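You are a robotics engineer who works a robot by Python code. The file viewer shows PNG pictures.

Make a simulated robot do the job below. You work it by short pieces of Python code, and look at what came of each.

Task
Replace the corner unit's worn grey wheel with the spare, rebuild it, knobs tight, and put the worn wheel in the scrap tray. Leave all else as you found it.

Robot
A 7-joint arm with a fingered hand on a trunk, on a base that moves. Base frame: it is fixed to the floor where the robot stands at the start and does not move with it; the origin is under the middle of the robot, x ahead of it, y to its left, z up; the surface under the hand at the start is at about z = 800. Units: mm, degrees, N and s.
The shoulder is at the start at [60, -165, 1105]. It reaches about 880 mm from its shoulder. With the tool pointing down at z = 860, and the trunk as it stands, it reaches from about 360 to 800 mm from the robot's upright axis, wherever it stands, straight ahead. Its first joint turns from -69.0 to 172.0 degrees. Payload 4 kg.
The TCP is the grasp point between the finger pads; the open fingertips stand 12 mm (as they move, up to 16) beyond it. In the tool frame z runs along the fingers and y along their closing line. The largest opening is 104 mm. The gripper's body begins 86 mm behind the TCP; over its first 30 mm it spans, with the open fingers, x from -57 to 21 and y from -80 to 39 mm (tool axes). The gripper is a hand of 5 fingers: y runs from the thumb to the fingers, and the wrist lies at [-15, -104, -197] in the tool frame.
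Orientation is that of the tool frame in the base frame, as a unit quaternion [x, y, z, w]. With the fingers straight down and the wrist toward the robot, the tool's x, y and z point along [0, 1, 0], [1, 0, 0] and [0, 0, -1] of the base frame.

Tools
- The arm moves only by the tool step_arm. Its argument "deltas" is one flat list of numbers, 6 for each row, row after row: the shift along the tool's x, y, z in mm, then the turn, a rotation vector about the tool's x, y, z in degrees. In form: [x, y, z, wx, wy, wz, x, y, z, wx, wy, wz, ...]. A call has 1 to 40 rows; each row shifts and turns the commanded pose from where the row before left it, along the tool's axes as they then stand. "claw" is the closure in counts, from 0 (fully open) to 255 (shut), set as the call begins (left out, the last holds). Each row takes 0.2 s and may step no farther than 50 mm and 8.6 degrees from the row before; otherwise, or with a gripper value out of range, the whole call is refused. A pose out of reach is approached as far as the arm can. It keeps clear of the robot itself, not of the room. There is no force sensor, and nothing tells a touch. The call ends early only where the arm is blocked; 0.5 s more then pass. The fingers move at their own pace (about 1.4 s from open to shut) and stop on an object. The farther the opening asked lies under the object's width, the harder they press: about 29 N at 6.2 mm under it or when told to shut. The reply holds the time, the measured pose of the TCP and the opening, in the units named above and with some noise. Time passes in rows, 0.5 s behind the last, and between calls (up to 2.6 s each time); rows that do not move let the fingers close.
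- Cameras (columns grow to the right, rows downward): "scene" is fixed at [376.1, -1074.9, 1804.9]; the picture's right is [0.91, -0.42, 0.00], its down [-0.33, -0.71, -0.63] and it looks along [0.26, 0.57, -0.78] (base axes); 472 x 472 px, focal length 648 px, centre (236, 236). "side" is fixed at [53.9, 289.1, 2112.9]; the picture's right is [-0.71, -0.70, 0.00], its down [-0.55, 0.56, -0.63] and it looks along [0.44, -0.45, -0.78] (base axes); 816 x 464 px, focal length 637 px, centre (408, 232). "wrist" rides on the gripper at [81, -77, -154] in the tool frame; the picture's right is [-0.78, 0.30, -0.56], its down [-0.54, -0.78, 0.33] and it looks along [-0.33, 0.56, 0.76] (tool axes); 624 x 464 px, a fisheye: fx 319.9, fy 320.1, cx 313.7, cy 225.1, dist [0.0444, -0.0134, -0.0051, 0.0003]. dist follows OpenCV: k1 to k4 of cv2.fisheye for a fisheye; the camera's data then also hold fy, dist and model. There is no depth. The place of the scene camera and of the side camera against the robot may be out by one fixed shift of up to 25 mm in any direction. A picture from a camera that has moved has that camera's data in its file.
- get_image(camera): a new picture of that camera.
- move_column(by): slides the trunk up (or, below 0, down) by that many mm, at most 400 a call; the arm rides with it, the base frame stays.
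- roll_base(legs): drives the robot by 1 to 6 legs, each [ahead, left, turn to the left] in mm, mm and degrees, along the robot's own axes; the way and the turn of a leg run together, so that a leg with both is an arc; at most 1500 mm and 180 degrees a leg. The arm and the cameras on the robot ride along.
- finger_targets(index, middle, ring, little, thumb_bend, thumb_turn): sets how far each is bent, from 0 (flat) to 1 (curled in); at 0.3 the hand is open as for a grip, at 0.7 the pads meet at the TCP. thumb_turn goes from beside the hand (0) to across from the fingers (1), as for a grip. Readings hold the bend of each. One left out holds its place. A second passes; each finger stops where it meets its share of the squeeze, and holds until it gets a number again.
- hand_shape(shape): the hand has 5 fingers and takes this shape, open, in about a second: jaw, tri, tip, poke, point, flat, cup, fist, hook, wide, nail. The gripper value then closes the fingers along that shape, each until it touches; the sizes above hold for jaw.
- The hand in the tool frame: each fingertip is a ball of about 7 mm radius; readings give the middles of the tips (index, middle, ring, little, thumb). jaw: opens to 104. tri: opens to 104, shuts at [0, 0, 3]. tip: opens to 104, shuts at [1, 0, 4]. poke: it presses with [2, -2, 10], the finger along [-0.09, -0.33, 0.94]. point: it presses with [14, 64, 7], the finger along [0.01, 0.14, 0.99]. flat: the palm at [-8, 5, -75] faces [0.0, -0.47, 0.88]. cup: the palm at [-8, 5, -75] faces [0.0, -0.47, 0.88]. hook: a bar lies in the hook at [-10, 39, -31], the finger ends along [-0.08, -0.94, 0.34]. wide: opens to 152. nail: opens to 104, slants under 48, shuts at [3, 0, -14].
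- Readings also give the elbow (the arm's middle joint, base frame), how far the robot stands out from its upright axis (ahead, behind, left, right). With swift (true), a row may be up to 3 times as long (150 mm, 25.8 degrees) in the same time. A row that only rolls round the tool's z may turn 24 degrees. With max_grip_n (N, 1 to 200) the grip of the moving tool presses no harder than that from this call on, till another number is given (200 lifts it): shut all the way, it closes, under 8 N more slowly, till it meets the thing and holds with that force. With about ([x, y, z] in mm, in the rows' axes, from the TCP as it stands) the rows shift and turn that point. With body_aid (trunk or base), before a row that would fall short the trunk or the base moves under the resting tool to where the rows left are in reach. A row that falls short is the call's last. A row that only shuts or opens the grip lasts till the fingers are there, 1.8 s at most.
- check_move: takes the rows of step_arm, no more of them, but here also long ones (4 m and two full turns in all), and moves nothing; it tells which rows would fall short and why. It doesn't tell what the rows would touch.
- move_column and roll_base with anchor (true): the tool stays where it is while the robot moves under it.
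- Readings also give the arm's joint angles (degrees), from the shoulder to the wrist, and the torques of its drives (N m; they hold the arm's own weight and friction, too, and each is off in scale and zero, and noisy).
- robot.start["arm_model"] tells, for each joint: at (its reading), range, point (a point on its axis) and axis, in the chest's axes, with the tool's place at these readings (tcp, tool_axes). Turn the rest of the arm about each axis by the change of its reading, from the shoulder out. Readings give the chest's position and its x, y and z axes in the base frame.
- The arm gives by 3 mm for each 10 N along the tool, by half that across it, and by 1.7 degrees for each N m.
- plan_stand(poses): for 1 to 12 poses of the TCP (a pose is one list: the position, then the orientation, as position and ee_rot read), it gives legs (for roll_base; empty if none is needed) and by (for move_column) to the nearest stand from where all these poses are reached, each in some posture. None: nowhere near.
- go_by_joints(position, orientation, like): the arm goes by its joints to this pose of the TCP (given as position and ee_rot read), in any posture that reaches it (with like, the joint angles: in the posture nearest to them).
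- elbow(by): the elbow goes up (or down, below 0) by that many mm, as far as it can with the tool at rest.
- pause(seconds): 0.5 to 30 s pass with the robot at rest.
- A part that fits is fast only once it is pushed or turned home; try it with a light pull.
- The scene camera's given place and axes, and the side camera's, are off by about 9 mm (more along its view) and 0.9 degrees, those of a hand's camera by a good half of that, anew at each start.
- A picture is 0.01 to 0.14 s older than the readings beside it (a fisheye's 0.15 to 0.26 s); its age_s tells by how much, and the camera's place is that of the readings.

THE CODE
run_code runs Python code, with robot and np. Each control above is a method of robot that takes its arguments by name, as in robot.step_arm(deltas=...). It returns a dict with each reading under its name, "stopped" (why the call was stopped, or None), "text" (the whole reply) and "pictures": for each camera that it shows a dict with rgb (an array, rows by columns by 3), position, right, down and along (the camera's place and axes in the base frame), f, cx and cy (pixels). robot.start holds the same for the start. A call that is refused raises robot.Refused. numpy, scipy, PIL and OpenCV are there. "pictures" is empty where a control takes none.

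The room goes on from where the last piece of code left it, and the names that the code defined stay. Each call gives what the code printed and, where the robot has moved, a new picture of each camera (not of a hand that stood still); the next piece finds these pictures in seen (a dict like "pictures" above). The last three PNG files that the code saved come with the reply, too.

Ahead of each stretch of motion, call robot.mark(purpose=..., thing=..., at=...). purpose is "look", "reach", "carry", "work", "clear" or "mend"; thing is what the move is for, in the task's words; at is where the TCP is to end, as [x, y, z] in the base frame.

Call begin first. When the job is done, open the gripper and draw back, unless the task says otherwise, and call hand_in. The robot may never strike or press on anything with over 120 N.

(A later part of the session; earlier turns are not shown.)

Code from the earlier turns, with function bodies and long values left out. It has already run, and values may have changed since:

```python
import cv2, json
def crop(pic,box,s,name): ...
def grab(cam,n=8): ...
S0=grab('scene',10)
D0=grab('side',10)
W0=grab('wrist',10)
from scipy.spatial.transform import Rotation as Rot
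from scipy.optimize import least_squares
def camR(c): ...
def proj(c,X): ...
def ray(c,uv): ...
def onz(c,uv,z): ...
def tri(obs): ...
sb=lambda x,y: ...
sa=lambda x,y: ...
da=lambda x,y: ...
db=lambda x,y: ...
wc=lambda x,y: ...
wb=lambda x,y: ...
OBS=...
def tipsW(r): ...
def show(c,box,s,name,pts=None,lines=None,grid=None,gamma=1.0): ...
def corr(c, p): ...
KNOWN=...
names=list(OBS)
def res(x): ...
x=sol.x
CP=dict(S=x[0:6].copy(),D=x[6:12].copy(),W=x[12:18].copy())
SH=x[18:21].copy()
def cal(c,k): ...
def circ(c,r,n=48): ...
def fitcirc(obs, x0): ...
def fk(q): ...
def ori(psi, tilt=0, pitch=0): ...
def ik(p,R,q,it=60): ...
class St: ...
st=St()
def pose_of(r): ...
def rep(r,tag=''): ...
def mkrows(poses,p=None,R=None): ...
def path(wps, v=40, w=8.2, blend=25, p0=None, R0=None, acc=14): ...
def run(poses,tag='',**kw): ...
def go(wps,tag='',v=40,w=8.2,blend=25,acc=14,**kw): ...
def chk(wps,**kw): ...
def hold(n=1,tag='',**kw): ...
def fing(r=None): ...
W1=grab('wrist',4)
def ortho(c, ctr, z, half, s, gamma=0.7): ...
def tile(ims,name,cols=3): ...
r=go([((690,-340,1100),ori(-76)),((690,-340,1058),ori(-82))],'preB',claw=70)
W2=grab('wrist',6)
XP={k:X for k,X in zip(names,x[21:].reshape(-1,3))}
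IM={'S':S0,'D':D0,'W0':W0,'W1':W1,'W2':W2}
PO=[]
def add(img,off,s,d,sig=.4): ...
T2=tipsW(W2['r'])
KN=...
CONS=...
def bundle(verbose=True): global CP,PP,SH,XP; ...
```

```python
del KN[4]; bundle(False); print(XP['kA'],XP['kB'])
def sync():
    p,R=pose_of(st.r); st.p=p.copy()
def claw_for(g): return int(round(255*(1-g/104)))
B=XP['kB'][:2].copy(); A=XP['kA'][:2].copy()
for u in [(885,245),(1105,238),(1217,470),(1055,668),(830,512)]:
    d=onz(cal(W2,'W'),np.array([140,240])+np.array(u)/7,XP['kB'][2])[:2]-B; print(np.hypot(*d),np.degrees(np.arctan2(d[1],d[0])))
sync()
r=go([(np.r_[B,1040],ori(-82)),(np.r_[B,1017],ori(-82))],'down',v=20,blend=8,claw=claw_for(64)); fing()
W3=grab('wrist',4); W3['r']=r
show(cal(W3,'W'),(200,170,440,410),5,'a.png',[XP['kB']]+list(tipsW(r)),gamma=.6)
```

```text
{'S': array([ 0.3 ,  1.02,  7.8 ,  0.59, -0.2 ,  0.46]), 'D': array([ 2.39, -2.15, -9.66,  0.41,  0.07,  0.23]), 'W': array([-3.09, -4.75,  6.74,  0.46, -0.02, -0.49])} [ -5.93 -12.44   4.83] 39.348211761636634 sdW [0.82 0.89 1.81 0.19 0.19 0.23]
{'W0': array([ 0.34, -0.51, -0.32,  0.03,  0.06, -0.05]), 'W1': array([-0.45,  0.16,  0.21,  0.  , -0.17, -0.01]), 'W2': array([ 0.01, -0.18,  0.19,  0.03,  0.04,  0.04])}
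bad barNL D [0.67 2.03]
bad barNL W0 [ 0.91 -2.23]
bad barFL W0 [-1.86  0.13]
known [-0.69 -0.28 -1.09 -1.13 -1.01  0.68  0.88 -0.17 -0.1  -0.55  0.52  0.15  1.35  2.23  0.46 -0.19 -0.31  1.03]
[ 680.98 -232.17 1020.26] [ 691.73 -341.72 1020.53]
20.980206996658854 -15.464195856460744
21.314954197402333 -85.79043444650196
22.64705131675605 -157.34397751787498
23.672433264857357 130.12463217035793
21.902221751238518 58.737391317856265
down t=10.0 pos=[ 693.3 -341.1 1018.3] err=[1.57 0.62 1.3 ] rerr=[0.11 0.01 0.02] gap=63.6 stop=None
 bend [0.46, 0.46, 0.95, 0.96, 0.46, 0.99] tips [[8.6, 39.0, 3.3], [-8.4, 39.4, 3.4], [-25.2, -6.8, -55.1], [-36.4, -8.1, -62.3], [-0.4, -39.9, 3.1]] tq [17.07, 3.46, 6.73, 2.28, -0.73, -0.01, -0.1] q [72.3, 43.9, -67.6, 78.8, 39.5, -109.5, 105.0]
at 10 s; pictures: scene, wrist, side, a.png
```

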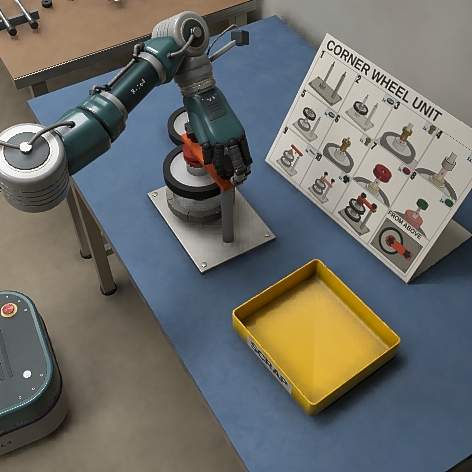

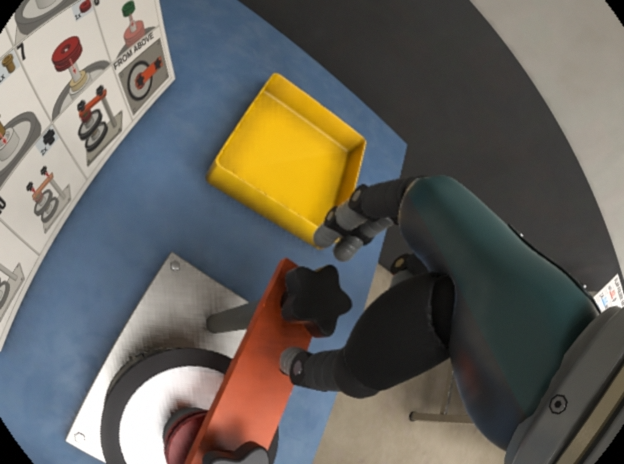

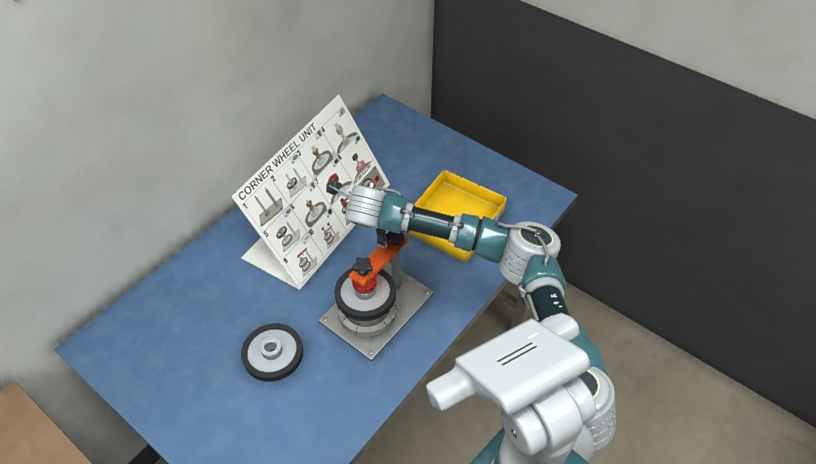

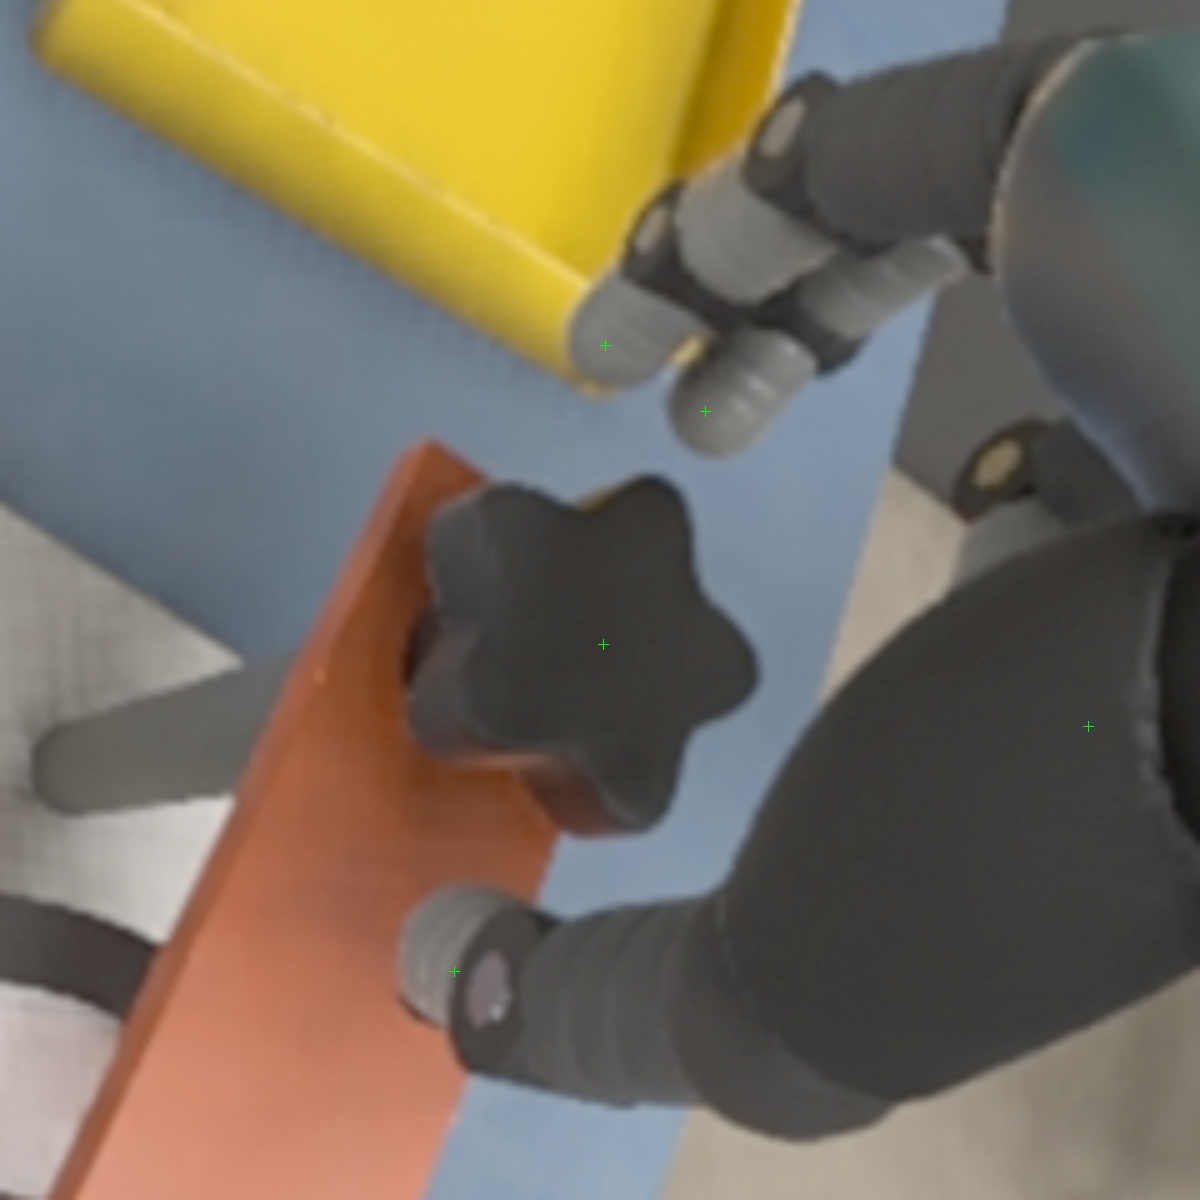

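```python
robot.mark(purpose='work',thing='knob on the post',at=[692,-341.5,1017])
r=run([(st.p+[-.8,-.3,-1.5],ori(-83))]+[(st.p+[-.8,-.3,-1.5],ori(-83))]*3,'close',claw=255); fing()
for i in range(3): r=robot.pause(seconds=.5); rep(r); fing()
W4=grab('wrist',4); W4['r']=r
show(cal(W4,'W'),(200,170,440,410),5,'a.png',[XP['kB']]+list(tipsW(r)),gamma=.6)
```

```text
close t=11.5 pos=[ 691.8 -341.4 1017.6] err=[0.87 0.62 2.1 ] rerr=[ 0.23  0.01 -0.  ] gap=33.7 stop=None
 bend [0.57, 0.55, 0.95, 0.96, 0.58, 1.0] tips [[9.0, 24.1, 4.4], [-8.7, 26.8, 4.4], [-25.2, -6.8, -55.1], [-36.4, -8.1, -62.3], [0.3, -24.3, 2.9]] tq [17.34, 2.66, 6.19, 2.29, -0.57, -0.1, -0.02] q [72.2, 43.6, -67.4, 78.3, 39.5, -110.1, 105.8]
 t=12.0 pos=[ 692.  -341.  1017.8] err=[1.07 1.02 2.3 ] rerr=[ 0.11  0.01 -0.  ] gap=27.5 stop=None
 bend [0.62, 0.59, 0.97, 0.98, 0.59, 1.0] tips [[10.6, 18.4, 3.2], [-9.7, 22.0, 3.8], [-24.3, -7.1, -59.6], [-35.8, -7.8, -64.4], [-0.1, -20.5, 1.6]] tq [17.99, 3.59, 6.81, 2.03, -1.1, -0.19, -0.05] q [72.1, 43.6, -67.4, 78.4, 39.5, -110.1, 105.9]
 t=12.5 pos=[ 692.  -340.6 1018. ] err=[1.07 1.42 2.5 ] rerr=[ 0.12 -0.11 -0.  ] gap=23.6 stop=None
 bend [0.62, 0.58, 1.0, 1.0, 0.59, 1.0] tips [[9.1, 17.9, 3.8], [-9.7, 22.0, 3.8], [-25.5, -6.6, -63.3], [-35.3, -6.7, -67.7], [0.0, -19.8, 2.5]] tq [17.61, 4.15, 6.8, 1.23, -1.02, -0.22, -0.06] q [72.1, 43.6, -67.4, 78.4, 39.5, -110.1, 106.0]
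 t=13.0 pos=[ 692.  -340.7 1018. ] err=[1.07 1.32 2.5 ] rerr=[ 0.12 -0.11 -0.  ] gap=23.6 stop=None
 bend [0.62, 0.59, 1.0, 1.0, 0.59, 1.0] tips [[9.1, 17.9, 3.8], [-9.7, 22.0, 3.8], [-24.7, -5.5, -64.8], [-36.9, -6.0, -69.6], [0.0, -19.8, 2.5]] tq [17.76, 4.11, 6.78, 1.16, -1.16, -0.25, -0.09] q [72.1, 43.6, -67.4, 78.4, 39.5, -110.1, 106.0]
at 13 s; pictures: scene, wrist, side, a.png
```

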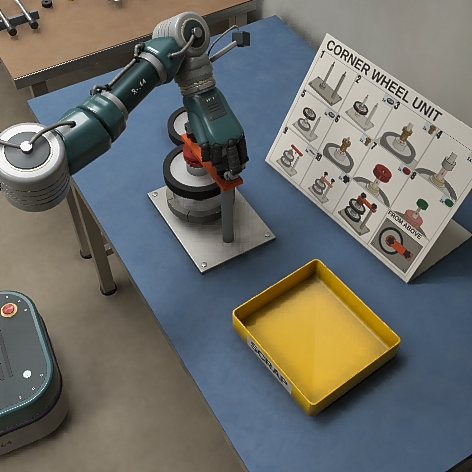

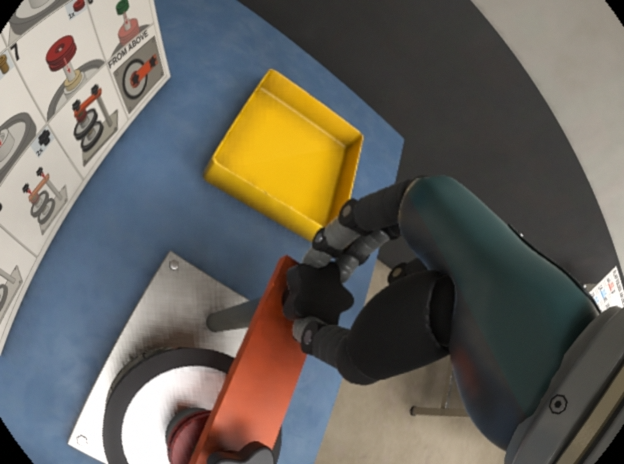

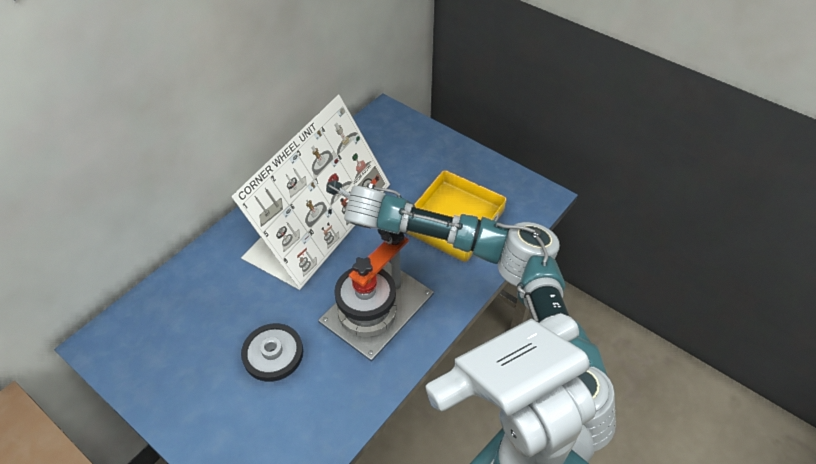

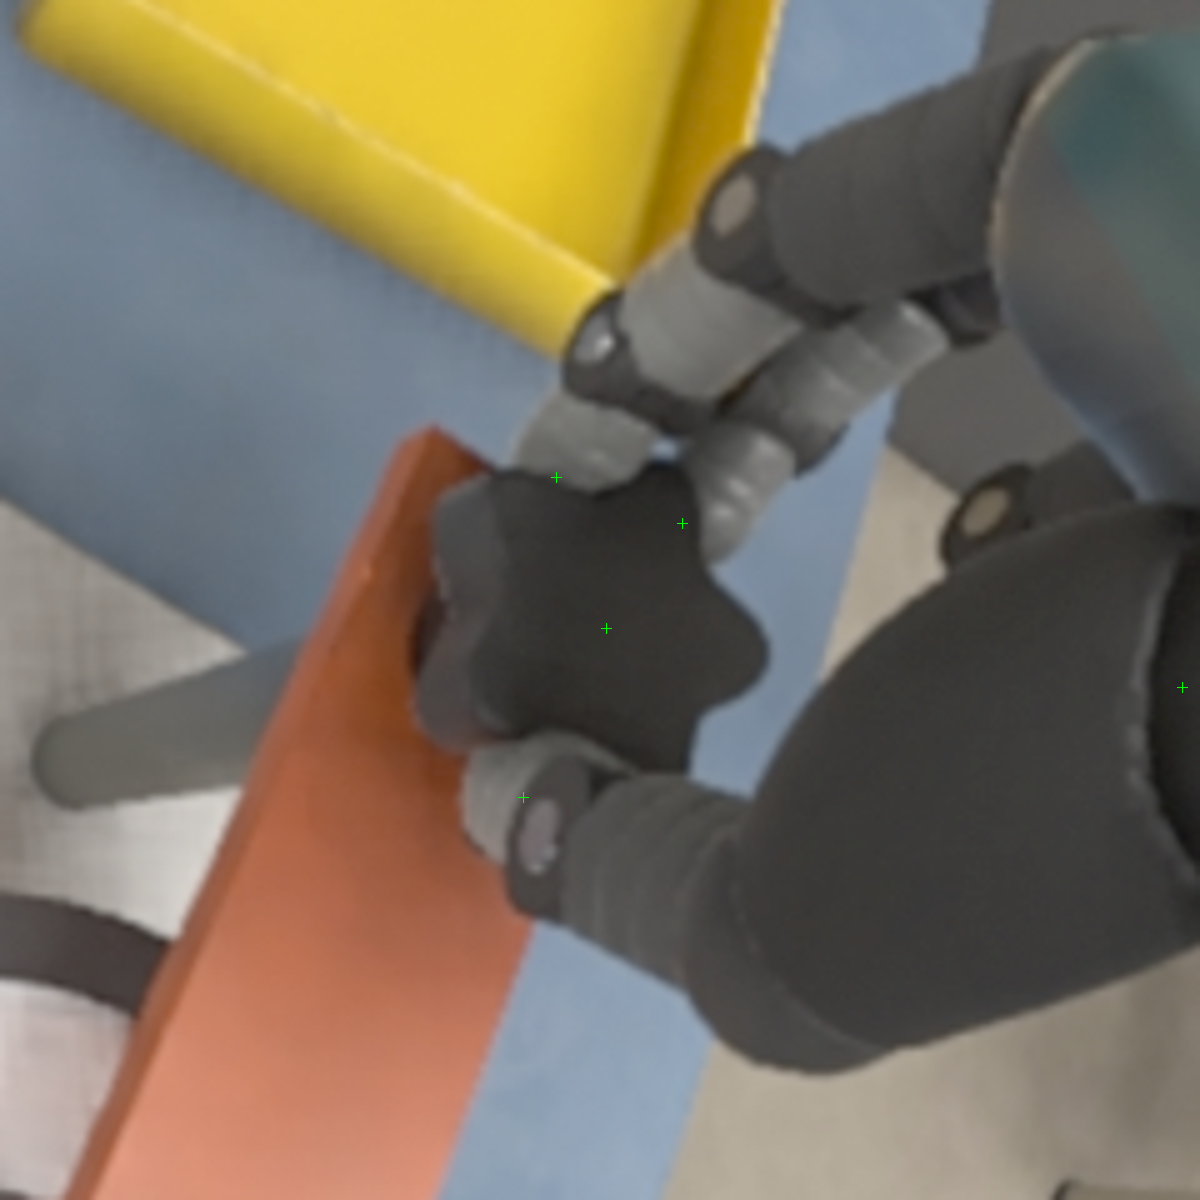

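```python
st.p=st.p+[1,1,2.3]
def psi_of(R): return np.degrees(np.arctan2(R[1,1],R[0,1]))
def turnposes(p1,ps0,ps1,wmax=20,acc=7):
    L=abs(ps1-ps0); sg=np.sign(ps1-ps0); n=1
    while True:
        v=np.minimum(wmax,np.minimum(np.arange(1,n+1),np.arange(n,0,-1))*acc-acc*.35)
        if v.sum()>=L: break
        n+=1
    s=np.cumsum(v)/v.sum()
    return [(st.p+(np.array(p1)-st.p)*u,ori(ps0+(ps1-ps0)*u)) for u in s]
try:
    r=run(turnposes(np.r_[B,1019],-83,97,wmax=18,acc=5),'turn1')
except robot.Refused as e: print('refused',e)
fing()
W5=grab('wrist',4); W5['r']=r
show(cal(W5,'W'),(200,170,440,410),5,'a.png',[XP['kB']]+list(tipsW(r)),gamma=.6)
```

```text
turn1 t=16.0 pos=[ 693.8 -343.  1018.2] err=[ 2.07 -1.28 -0.8 ] rerr=[ 0.13 -0.22 -0.23] gap=23.6 stop=None
 bend [0.61, 0.59, 1.0, 1.0, 0.59, 1.0] tips [[9.1, 17.9, 3.8], [-9.7, 22.0, 3.8], [-26.8, -5.4, -66.1], [-37.1, -4.6, -69.1], [1.1, -19.9, 2.0]] tq [21.04, 1.58, 4.52, 2.76, 1.01, 0.55, -0.29] q [78.8, 38.4, -61.7, 29.9, 103.3, -102.5, -102.9]
at 16 s; pictures: scene, wrist, side, a.png
```

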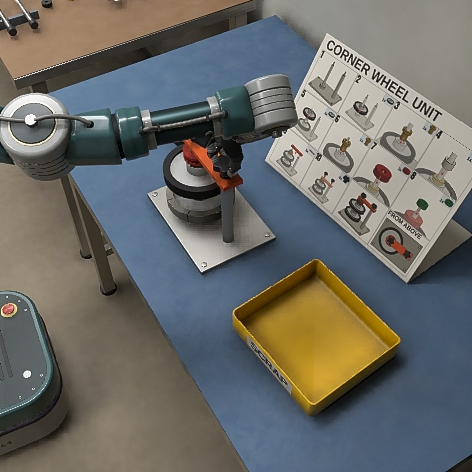

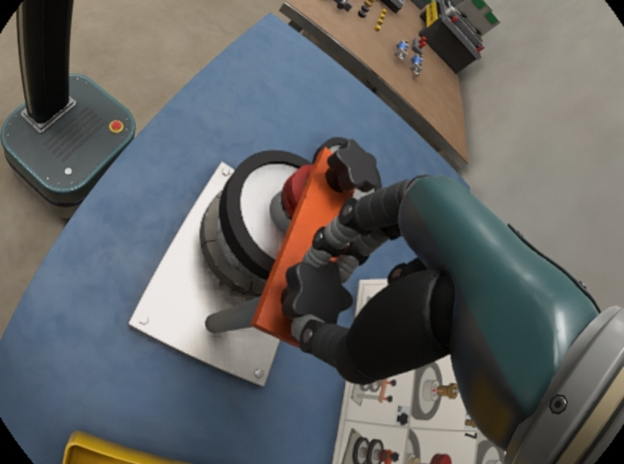

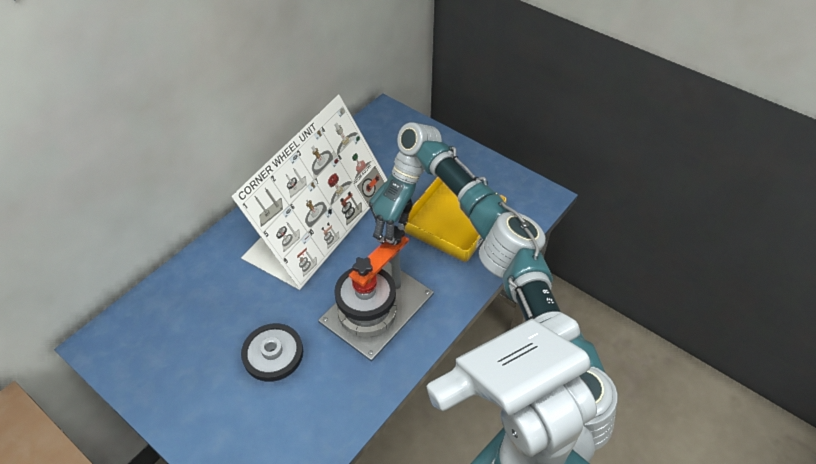

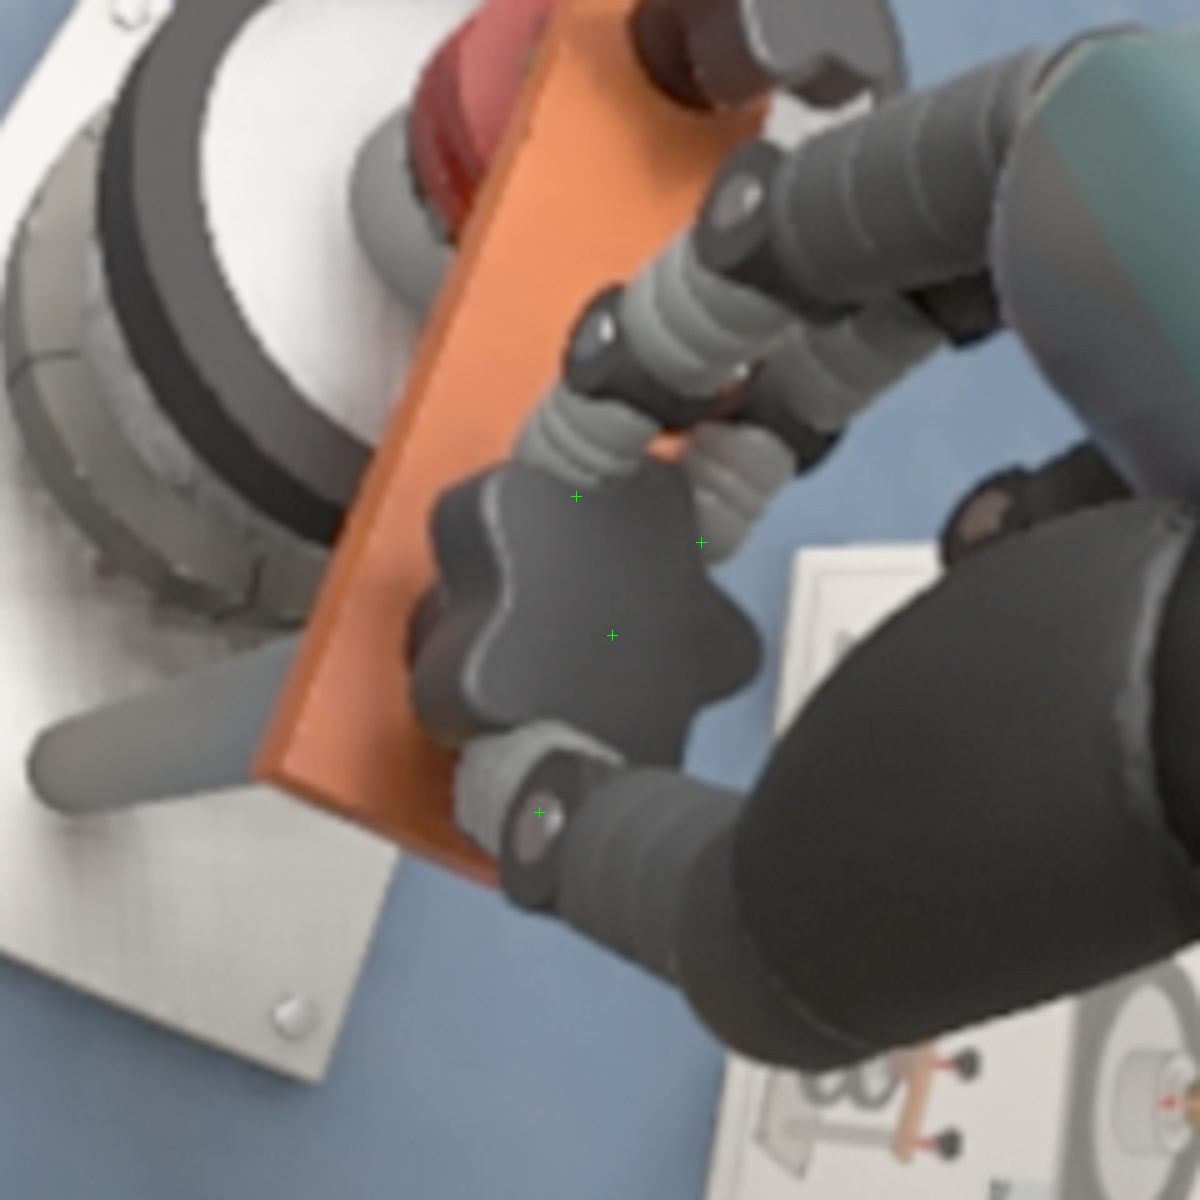

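```python
def rel(c,r):
    p,R=pose_of(r); return R.T@(c['position']-p), camR(c)@R
for c in (W0,W1,W2,W3,W4,W5): print(rel(c,c['r'])[0], c['position'])
print(rel(r['pictures']['wrist'],r)[0],r['pictures']['wrist']['position'],seen['wrist']['position'])
for i in range(3): print(robot.get_image(camera='wrist')['pictures']['wrist']['position'])
show(W5,(110,130,300,400),4.5,'a.png',gamma=.9)
show(W5,(290,120,400,210),9,'b.png',gamma=.6)
show(W4,(50,230,310,464),5,'c.png',gamma=.9)
```

```text
[  80.4   -78.88 -154.15] [ 408.7 -109.8 1206.2]
[  80.54  -76.89 -155.28] [ 479.4 -109.6 1358.1]
[  82.34  -77.78 -154.53] [ 757.6 -252.3 1210.8]
[  80.94  -76.46 -156.24] [ 762.8 -254.4 1174.7]
[  81.54  -76.67 -154.98] [ 763.3 -255.  1173.3]
[  84.73  -75.9  -154.98] [ 618.  -428.7 1172.7]
Traceback (most recent call last):
  File "code17", line 5, in <module>
    print(rel(r['pictures']['wrist'],r)[0],r['pictures']['wrist']['position'],seen['wrist']['position'])
              ~~~~~~~~~~~~~^^^^^^^^^
KeyError: 'wrist'
at 16 s; pictures: none, as the robot has not moved
```

```python
print(r['pictures'].keys(),seen['wrist']['position'])
for i in range(3): print(robot.get_image(camera='wrist')['pictures']['wrist']['position'])
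CT=np.array([81,-77,-154.])
RC=np.mean([rel(c,c['r'])[1] for c in (W0,W1,W2,W3,W4,W5)],0); u_,_,v_=np.linalg.svd(RC); RC=u_@v_; print(RC)
def tcp_of(c):
    u_,_,v_=np.linalg.svd(camR(c)); R=(u_@v_).T@RC; return c['position']-R@CT,R
for c in (W0,W1,W2,W3,W4,W5):
    p,R=tcp_of(c); print(p,c['r']['position'],np.degrees(Rot.from_matrix(R@pose_of(c['r'])[1].T).as_rotvec()))
show(W5,(110,130,300,400),4.5,'a.png',gamma=.9)
show(W5,(290,120,400,210),9,'b.png',gamma=.6)
show(W4,(50,230,310,464),5,'c.png',gamma=.9)
```

```text
dict_keys([]) [ 618.  -428.7 1172.7]
[ 618.  -428.7 1172.7]
[ 618.  -428.7 1172.7]
[ 618.  -428.7 1172.7]
[[-0.78  0.3  -0.56]
 [-0.53 -0.78  0.33]
 [-0.33  0.56  0.76]]
[ 485.29 -190.87 1052.03] [486.7, -190.2, 1051.6] [-0.1  -0.1   0.14]
[ 556.04 -190.42 1203.83] [556.3, -189.7, 1202.6] [-0.03  0.07 -0.12]
[ 688.61 -339.53 1056.4 ] [686.9, -340.5, 1056.1] [ 0.06 -0.12  0.11]
[ 693.55 -341.83 1020.54] [693.3, -341.1, 1018.3] [-0.01 -0.01  0.14]
[ 692.26 -340.8  1019.03] [692.0, -340.7, 1018.0] [-0.    0.04 -0.14]
[ 690.06 -342.5  1019.13] [693.8, -343.0, 1018.2] [ 0.    0.03 -0.12]
at 16 s; pictures: a.png, b.png, c.png
```

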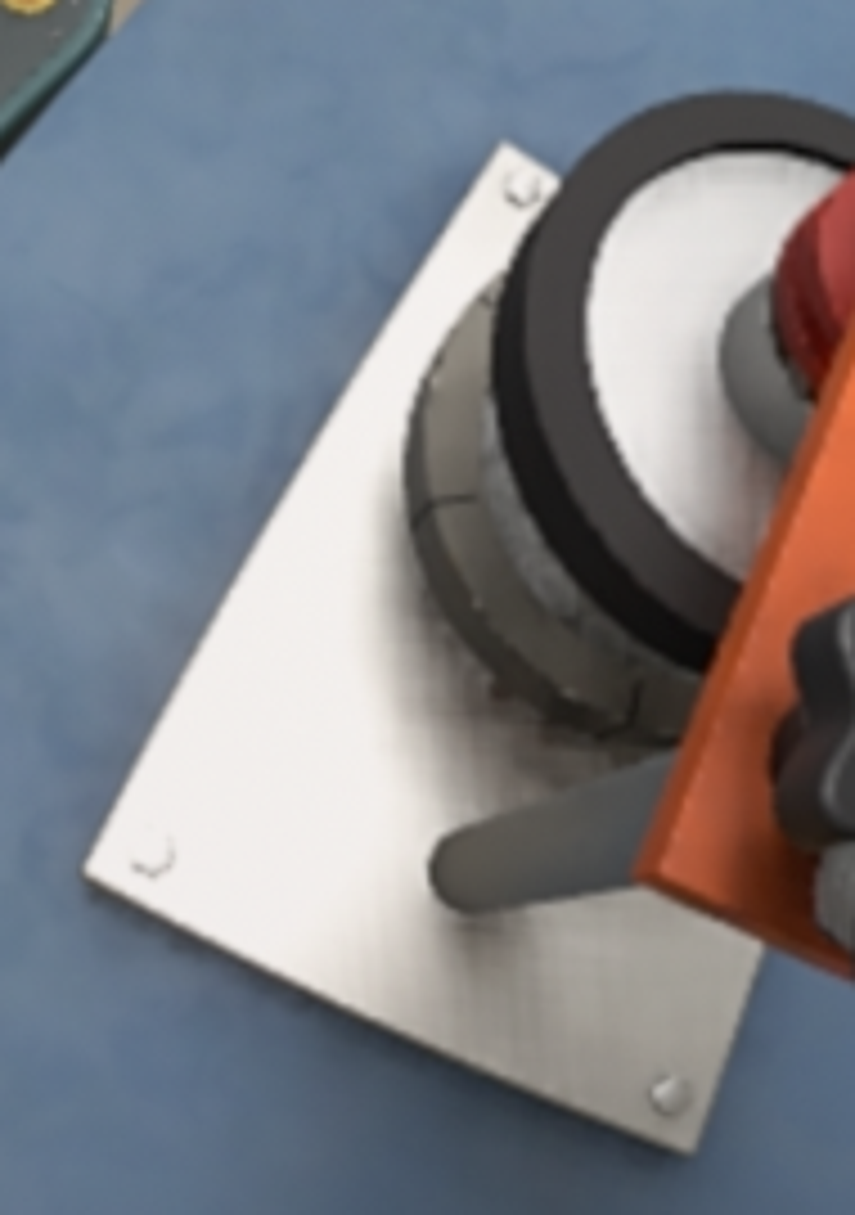

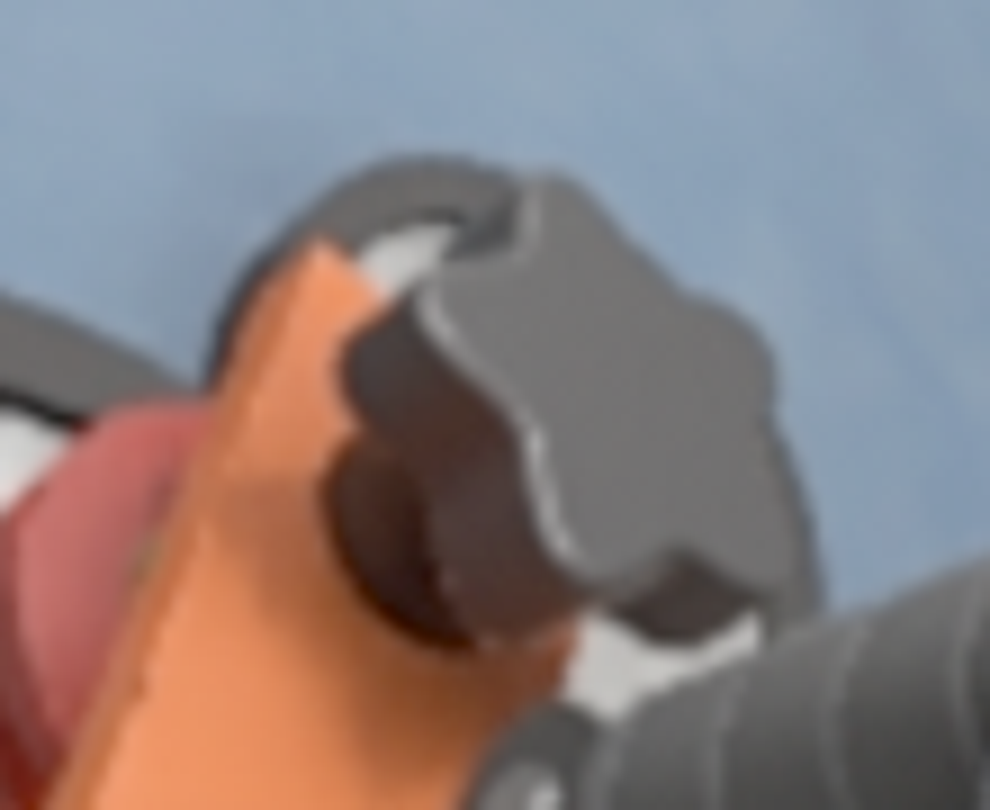

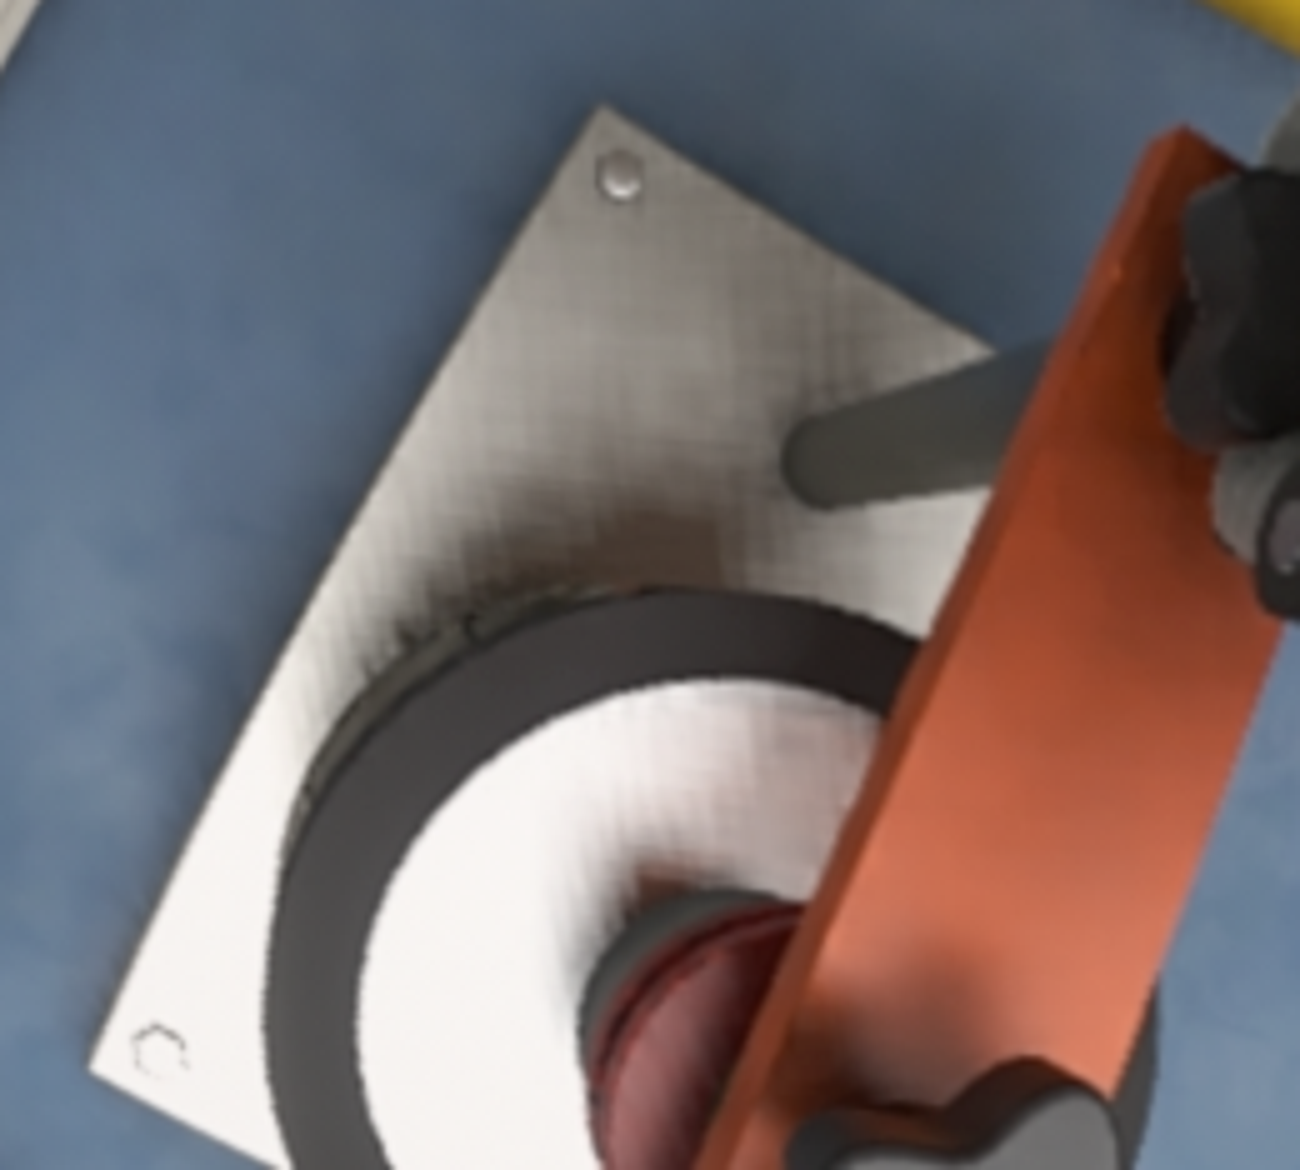

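```python
IM['W4']=W4; IM['W5']=W5
add('W5',(110,130),4.5,dict(cNL=(503,141),sNL=(520,186),cNR=(84,873),sNR=(152,855),sFR=(670,1094),cFR=(694,1152),barNR=(652,876)))
add('W5',(290,120),9,dict(barNL=(322,239),kA=(610,405)))
add('W5',(200,170),5,dict(kB=(606,628)),.6)
add('W5',(200,170),5,dict(bBL=(798,548)),.6)
add('W4',(50,230),5,dict(cFR=(605,103),sFR=(620,176),cFL=(89,1070),sFL=(160,1050),barFR=(1186,125)))
add('W4',(200,170),5,dict(kB=(612,632)),.6)
# fingertips: use the pose that the camera data imply
def tipsC(c):
    p,R=tcp_of(c); return np.array(c['r']['fingertips'])@R.T+p
T0c=tipsC(W0);T2c=tipsC(W2);T3c=tipsC(W3); IM['W3']=W3
KN=[k for k in KN if k[0] in 'SD']+[('W0',np.array([250+432/5,170+225/5]),T0c[0],1.5),('W0',np.array([250+523/5,170+300/5]),T0c[1],2),('W0',np.array([250+628/5,170+345/5]),T0c[2],2),
 ('W2',np.array([290+322/9,170+540/9]),T2c[0],1.),('W2',np.array([290+508/9,170+660/9]),T2c[1],1.),('W2',np.array([140+1060/7,240+920/7]),T2c[4],2.),
 ('W3',np.array([200+622/5,170+334/5]),T3c[0],1.),('W3',np.array([200+718/5,170+407/5]),T3c[1],1.),('W3',np.array([200+470/5,170+957/5]),T3c[4],2.)]
add('W3',(200,170),5,dict(kB=(604,648),barFR=(432,440)),.6)
import inspect
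src_pp=[.5,.5,.5,.1,.1,.1]
bundle.__code__=bundle.__code__  # unchanged
bundle()
for k in PP:
    c=IM[k]; print(k,camR(c).T@PP[k][:3],np.array(c['r']['position'])-tcp_of(c)[0])
```

```text
{'S': array([ 0.85,  0.81,  6.86,  0.43, -0.38,  0.57]), 'D': array([ 2.03, -1.69, -7.59,  0.39,  0.3 ,  0.18]), 'W': array([-4.72, -6.01,  8.45,  0.09,  0.28, -0.59])} [ -1.82 -10.44   3.49] 95.32312279717374 sdW [0.66 0.58 1.19 0.13 0.17 0.2 ]
{'W0': array([ 0.24, -0.36, -0.38,  0.08,  0.01, -0.06]), 'W1': array([-0.49,  0.14,  0.18,  0.04, -0.3 ,  0.01]), 'W2': array([ 0.17, -0.27,  0.21,  0.14,  0.07,  0.  ]), 'W4': array([-0.37,  0.13,  0.15, -0.02, -0.05, -0.09]), 'W5': array([ 0.33, -0.17, -0.1 , -0.84,  0.33,  2.43]), 'W3': array([ 0.1 , -0.07,  0.08,  0.  ,  0.01, -0.01])}
bBL [ 857.71 -170.08  806.18] [1.69 1.42 2.12]
bBR [ 950.7  -578.28  806.39] [2.06 2.2  2.16]
bTL [1002.91 -136.39 1064.3 ] [2.53 1.98 2.16]
bTR [1097.17 -543.52 1064.64] [4.23 3.57 2.37]
barFL [ 697.24 -206.9   989.93] [1.05 0.96 1.13]
barFR [ 712.77 -365.99  989.74] [0.63 0.76 1.02]
barNL [ 657.58 -209.86  989.83] [0.85 0.85 1.02]
barNR [ 673.65 -369.55  989.69] [0.7  0.65 1.33]
bfoot [1041.18 -129.1   805.5 ] [3.9  2.15 2.87]
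cFL [ 753.98 -142.68  813.62] [1.3  1.06 1.44]
cFR [ 777.08 -377.86  813.59] [1.07 1.01 1.45]
cNL [ 588.29 -158.78  813.54] [0.99 0.87 1.43]
cNR [ 612.05 -394.7   813.52] [0.79 0.8  1.45]
kA [ 680.64 -233.36 1017.77] [0.73 0.82 0.99]
kB [ 691.41 -342.94 1018.56] [0.51 0.54 0.82]
sFL [ 743.81 -155.32  814.19] [1.25 1.01 1.44]
sFR [ 764.47 -366.75  814.33] [1.02 0.94 1.44]
sNL [ 601.1  -169.37  814.31] [0.99 0.86 1.43]
sNR [ 622.87 -381.1   814.27] [0.82 0.9  1.45]
spare [764.52 -13.67 841.4 ] [1.91 1.38 2.05]
tab [ 550.07 -916.23  805.68] [2.94 4.73 2.75]
bad sFL W0 [ 0.53 -0.92]
bad barNL D [0.26 1.97]
bad barNL W0 [ 1.48 -2.83]
bad cNR W1 [-0.49 -0.97]
known [ 0.37 -0.63 -0.23 -0.44  0.3   0.12  0.32  0.77 -0.29 -0.35 -0.13  1.49  0.02  1.36 -0.66 -0.94 -1.14  1.83 -0.14  0.15  0.63 -0.99  0.29  1.47]
W0 [0.14 0.13 0.54] [ 1.41  0.67 -0.43]
W1 [-0.15  0.24 -0.45] [ 0.26  0.72 -1.23]
W2 [-0.01 -0.38  0.02] [-1.71 -0.97 -0.3 ]
W4 [ 0.16  0.15 -0.37] [-0.26  0.1  -1.03]
W5 [0.12 0.19 0.32] [ 3.74 -0.5  -0.93]
W3 [-0.05 -0.14  0.02] [-0.25  0.73 -2.24]
at 16 s; pictures: none, as the robot has not moved
```

```python
r=robot.pause(seconds=.5); rep(r); fing()
W6=grab('wrist',6); W6['r']=r; print(tcp_of(W6)[0],np.abs(W6['f32']-W5['f32']).mean())
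def track(c1,c2,uv,h=9,s=14):
    g1=cv2.cvtColor(c1['rgb'],cv2.COLOR_RGB2GRAY);g2=cv2.cvtColor(c2['rgb'],cv2.COLOR_RGB2GRAY)
    p,stt,e=cv2.calcOpticalFlowPyrLK(g1,g2,np.float32([[np.array(uv)-.5]]),None,winSize=(2*h+1,2*h+1),maxLevel=2)
    return p[0,0]+.5
new=[]
for o in PO:
    if o[1]=='W5':
        uv=track(W5,W6,o[2],h=7); print(o[0],uv-o[2]); new.append((o[0],'W6',uv,o[3]))
show(W6,(110,130,400,400),4,'a.png',[XP[k] for k in XP],gamma=.9)
```

```text
t=16.5 pos=[ 693.8 -343.  1018.2] err=[ 2.07 -1.28 -0.8 ] rerr=[ 0.13 -0.22 -0.23] gap=23.6 stop=None
 bend [0.61, 0.59, 1.0, 1.0, 0.59, 1.0] tips [[9.1, 17.9, 3.8], [-9.7, 22.0, 3.8], [-26.8, -5.4, -66.1], [-37.1, -4.6, -69.1], [1.1, -19.9, 2.0]] tq [20.78, 1.18, 4.46, 2.98, 1.0, 0.6, -0.28] q [78.9, 38.3, -61.7, 29.8, 103.2, -102.6, -102.9]
[ 690.04 -342.54 1019.05] 12.857218
cNL [6.31 0.3 ]
sNL [5.97 0.26]
cNR [-0.81 -5.35]
sNR [-0.8  -4.84]
sFR [-2.97  1.35]
cFR [-3.29  1.53]
barNR [-0.33 -1.78]
barNL [6.66 4.42]
kA [5.95 5.74]
kB [ 1.41 -0.29]
bBL [1.16 6.53]
at 17 s; pictures: scene, wrist, side, a.png
```

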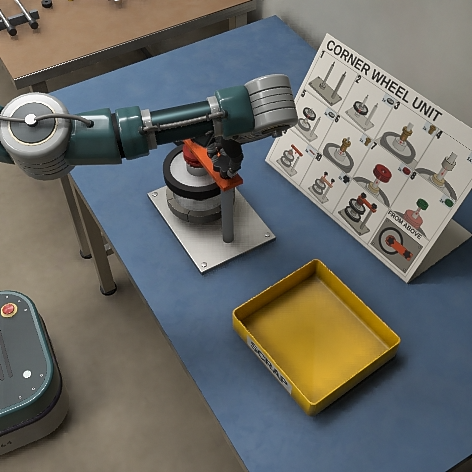

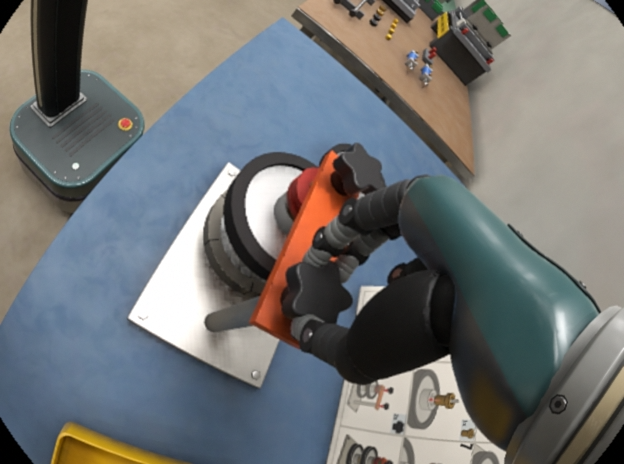

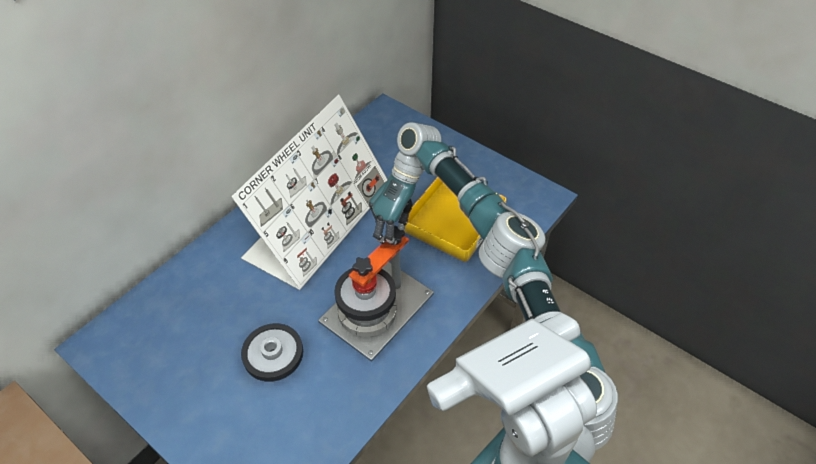

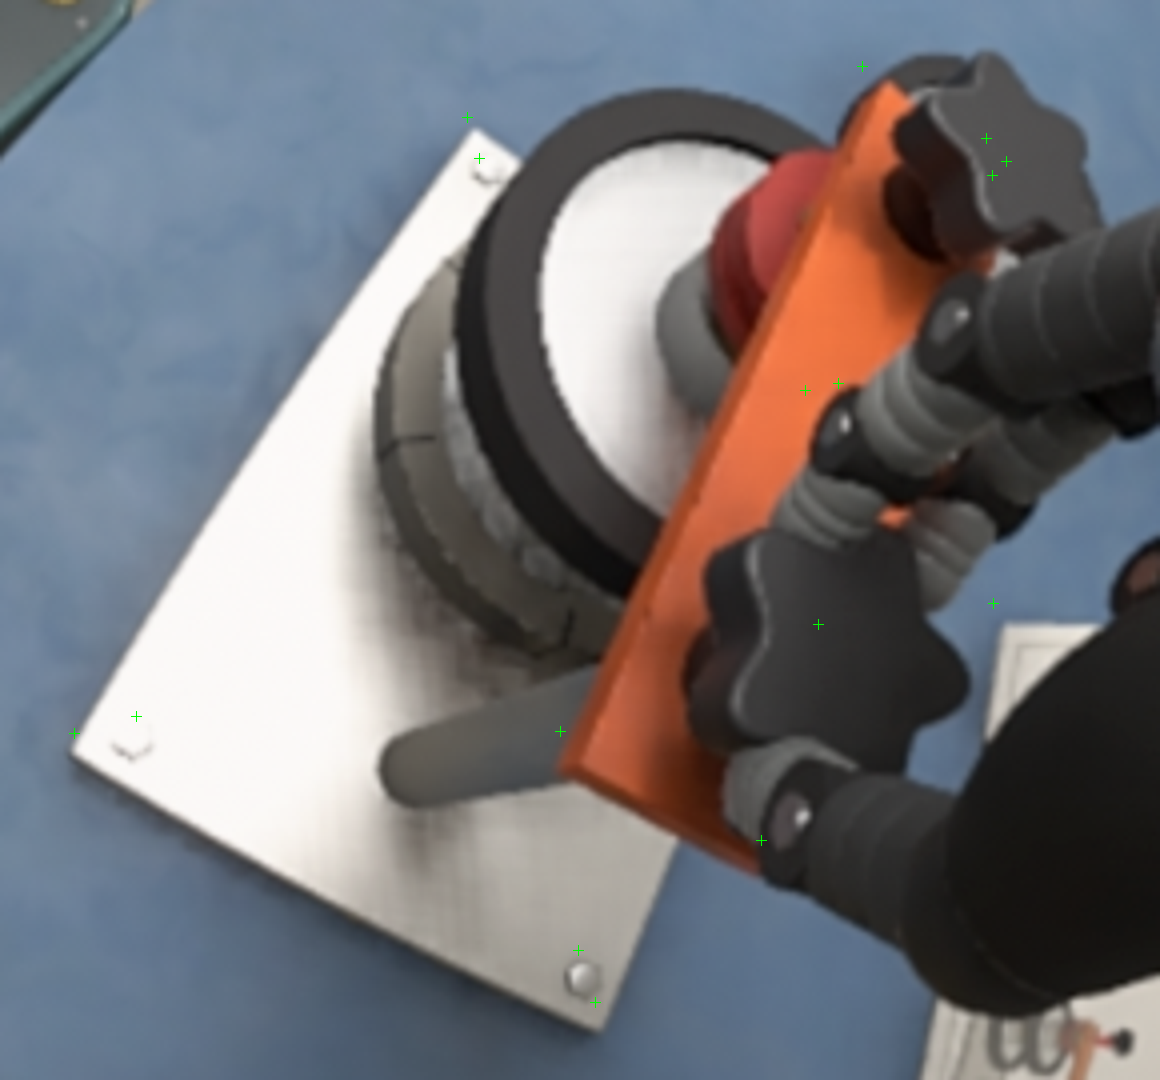

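```python
PO[:]=[o for o in PO if o[1]!='W5' and not(o[0]=='barNL' and o[1] in('D','W0'))]+new; del IM['W5']; IM['W6']=W6
PO[:]=[o for o in PO if not(o[0]=='kB' and o[1]=='W6')]
bundle()
for k in PP:
    c=IM[k]; print(k,camR(c).T@PP[k][:3],np.array(c['r']['position'])-tcp_of(c)[0])
```

```text
{'S': array([ 0.93,  0.54,  7.16,  0.43, -0.36,  0.46]), 'D': array([ 2.52, -1.8 , -9.24,  0.35,  0.21,  0.09]), 'W': array([-4.3 , -4.95,  7.01,  0.34,  0.13, -0.65])} [ -2.58 -10.97   5.99] 50.54056284548842 sdW [0.63 0.65 1.16 0.14 0.15 0.17]
{'W0': array([ 0.25, -0.32, -0.21,  0.06,  0.05, -0.05]), 'W1': array([-0.34,  0.06,  0.17,  0.02, -0.24,  0.  ]), 'W2': array([ 0.2 , -0.2 ,  0.15,  0.1 ,  0.08,  0.04]), 'W4': array([-0.32,  0.17,  0.06, -0.04, -0.06, -0.06]), 'W3': array([ 0.11,  0.03,  0.05, -0.01,  0.01, -0.01]), 'W6': array([ 0.11,  0.07, -0.08, -0.09,  0.05,  0.04])}
bBL [ 858.54 -168.7   806.62] [1.35 1.25 2.04]
bBR [ 952.42 -577.36  806.89] [1.88 1.92 2.09]
bTL [1003.5  -134.55 1065.5 ] [2.32 1.88 2.08]
bTR [1098.58 -542.05 1065.82] [4.17 3.31 2.3 ]
barFL [ 697.12 -206.1   990.86] [0.96 0.9  1.04]
barFR [ 713.04 -364.9   990.67] [0.56 0.7  0.94]
barNL [ 658.08 -208.99  990.8 ] [0.82 0.84 0.92]
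barNR [ 673.64 -368.34  990.68] [0.66 0.66 1.25]
bfoot [1042.19 -126.77  806.13] [3.45 1.98 2.77]
cFL [ 754.09 -141.41  814.09] [0.98 0.95 1.36]
cFR [ 777.98 -376.92  814.07] [0.81 0.82 1.37]
cNL [ 588.16 -157.91  814.01] [0.81 0.76 1.35]
cNR [ 612.29 -393.87  813.98] [0.67 0.7  1.37]
kA [ 681.07 -232.77 1018.42] [0.61 0.71 0.89]
kB [ 691.5  -341.66 1019.61] [0.52 0.63 0.94]
sFL [ 743.94 -154.1   814.68] [0.93 0.9  1.37]
sFR [ 765.31 -365.86  814.82] [0.74 0.74 1.37]
sNL [ 601.11 -168.41  814.81] [0.8  0.74 1.36]
sNR [ 622.99 -380.38  814.76] [0.69 0.73 1.38]
spare [764.68 -11.96 841.77] [1.63 1.28 2.  ]
tab [ 552.   -917.08  805.99] [2.85 4.71 2.76]
bad barNL W1 [ 0.12 -0.95]
known [ 0.98 -0.02 -0.23 -0.34  0.45  0.17  0.36  0.69 -0.3  -0.42 -0.2   1.41  0.1   1.06 -0.69 -1.23 -1.16  1.03 -0.06 -0.21  0.6  -1.37  0.27  0.7 ]
W0 [0.21 0.05 0.4 ] [ 1.41  0.67 -0.43]
W1 [-0.05  0.18 -0.33] [ 0.26  0.72 -1.23]
W2 [-0.06 -0.3   0.06] [-1.71 -0.97 -0.3 ]
W4 [ 0.11  0.21 -0.28] [-0.26  0.1  -1.03]
W3 [-0.11 -0.06  0.01] [-0.25  0.73 -2.24]
W6 [ 0.1  -0.06  0.1 ] [ 3.76 -0.46 -0.85]
at 17 s; pictures: none, as the robot has not moved
```

```python
def now(n=1,pr=True):
    c=grab('wrist',n); c['r']=st.r; p,R=tcp_of(c); st.t,st.tR=p,R
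    if pr: print('  true',p,'true-cmd',p-st.p,'rot',np.degrees(Rot.from_matrix(R@st.R.T).as_rotvec()))
    return c
def vforce(r,r0):
    q=np.array(r['joint angles']); t,R,pts,ax=fk(q); J=np.cross(ax,t-pts)/1000
    d=np.array(r['joint torques'])-np.array(r0['joint torques']); w=np.array([1,1,1,1,3,3,3.])
    return np.linalg.lstsq(np.c_[J,ax]*w[:,None],d*w,rcond=None)[0], np.linalg.lstsq(J*w[:,None],d*w,rcond=None)[0]
r0=st.r
r=run([(st.p+[0,0,2],st.R),(st.p+[0,0,4],st.R),(st.p+[0,0,4],st.R)],'pull'); fing(); c=now(4); print(vforce(r,r0))
tile([show(k,(260,230,380,350),5,'t.png',gamma=.6) for k in(W4,W6,c)],'a.png')
```

```text
pull t=17.3 pos=[ 693.9 -343.2 1018.6] err=[ 2.17 -1.48 -4.4 ] rerr=[-0.01  0.23 -0.35] gap=23.5 stop=None
 bend [0.61, 0.58, 1.0, 1.0, 0.59, 1.0] tips [[9.1, 17.9, 3.8], [-9.7, 22.0, 3.8], [-26.8, -5.4, -66.1], [-37.1, -4.6, -69.1], [1.5, -19.0, 1.4]] tq [25.55, 2.82, 6.18, 4.01, 1.51, 0.69, -0.25] q [79.2, 38.0, -61.8, 29.3, 103.0, -103.0, -102.8]
  true [ 692.05 -343.35 1019.4 ] true-cmd [ 0.33 -1.63 -3.6 ] rot [ 0.14  0.25 -0.33]
(array([-10.89,   3.15,   8.6 ,  -0.98,  -2.47,  -1.16]), array([ 1.45, -2.  ,  8.32]))
at 17 s; pictures: scene, wrist, side, t.png, a.png
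```

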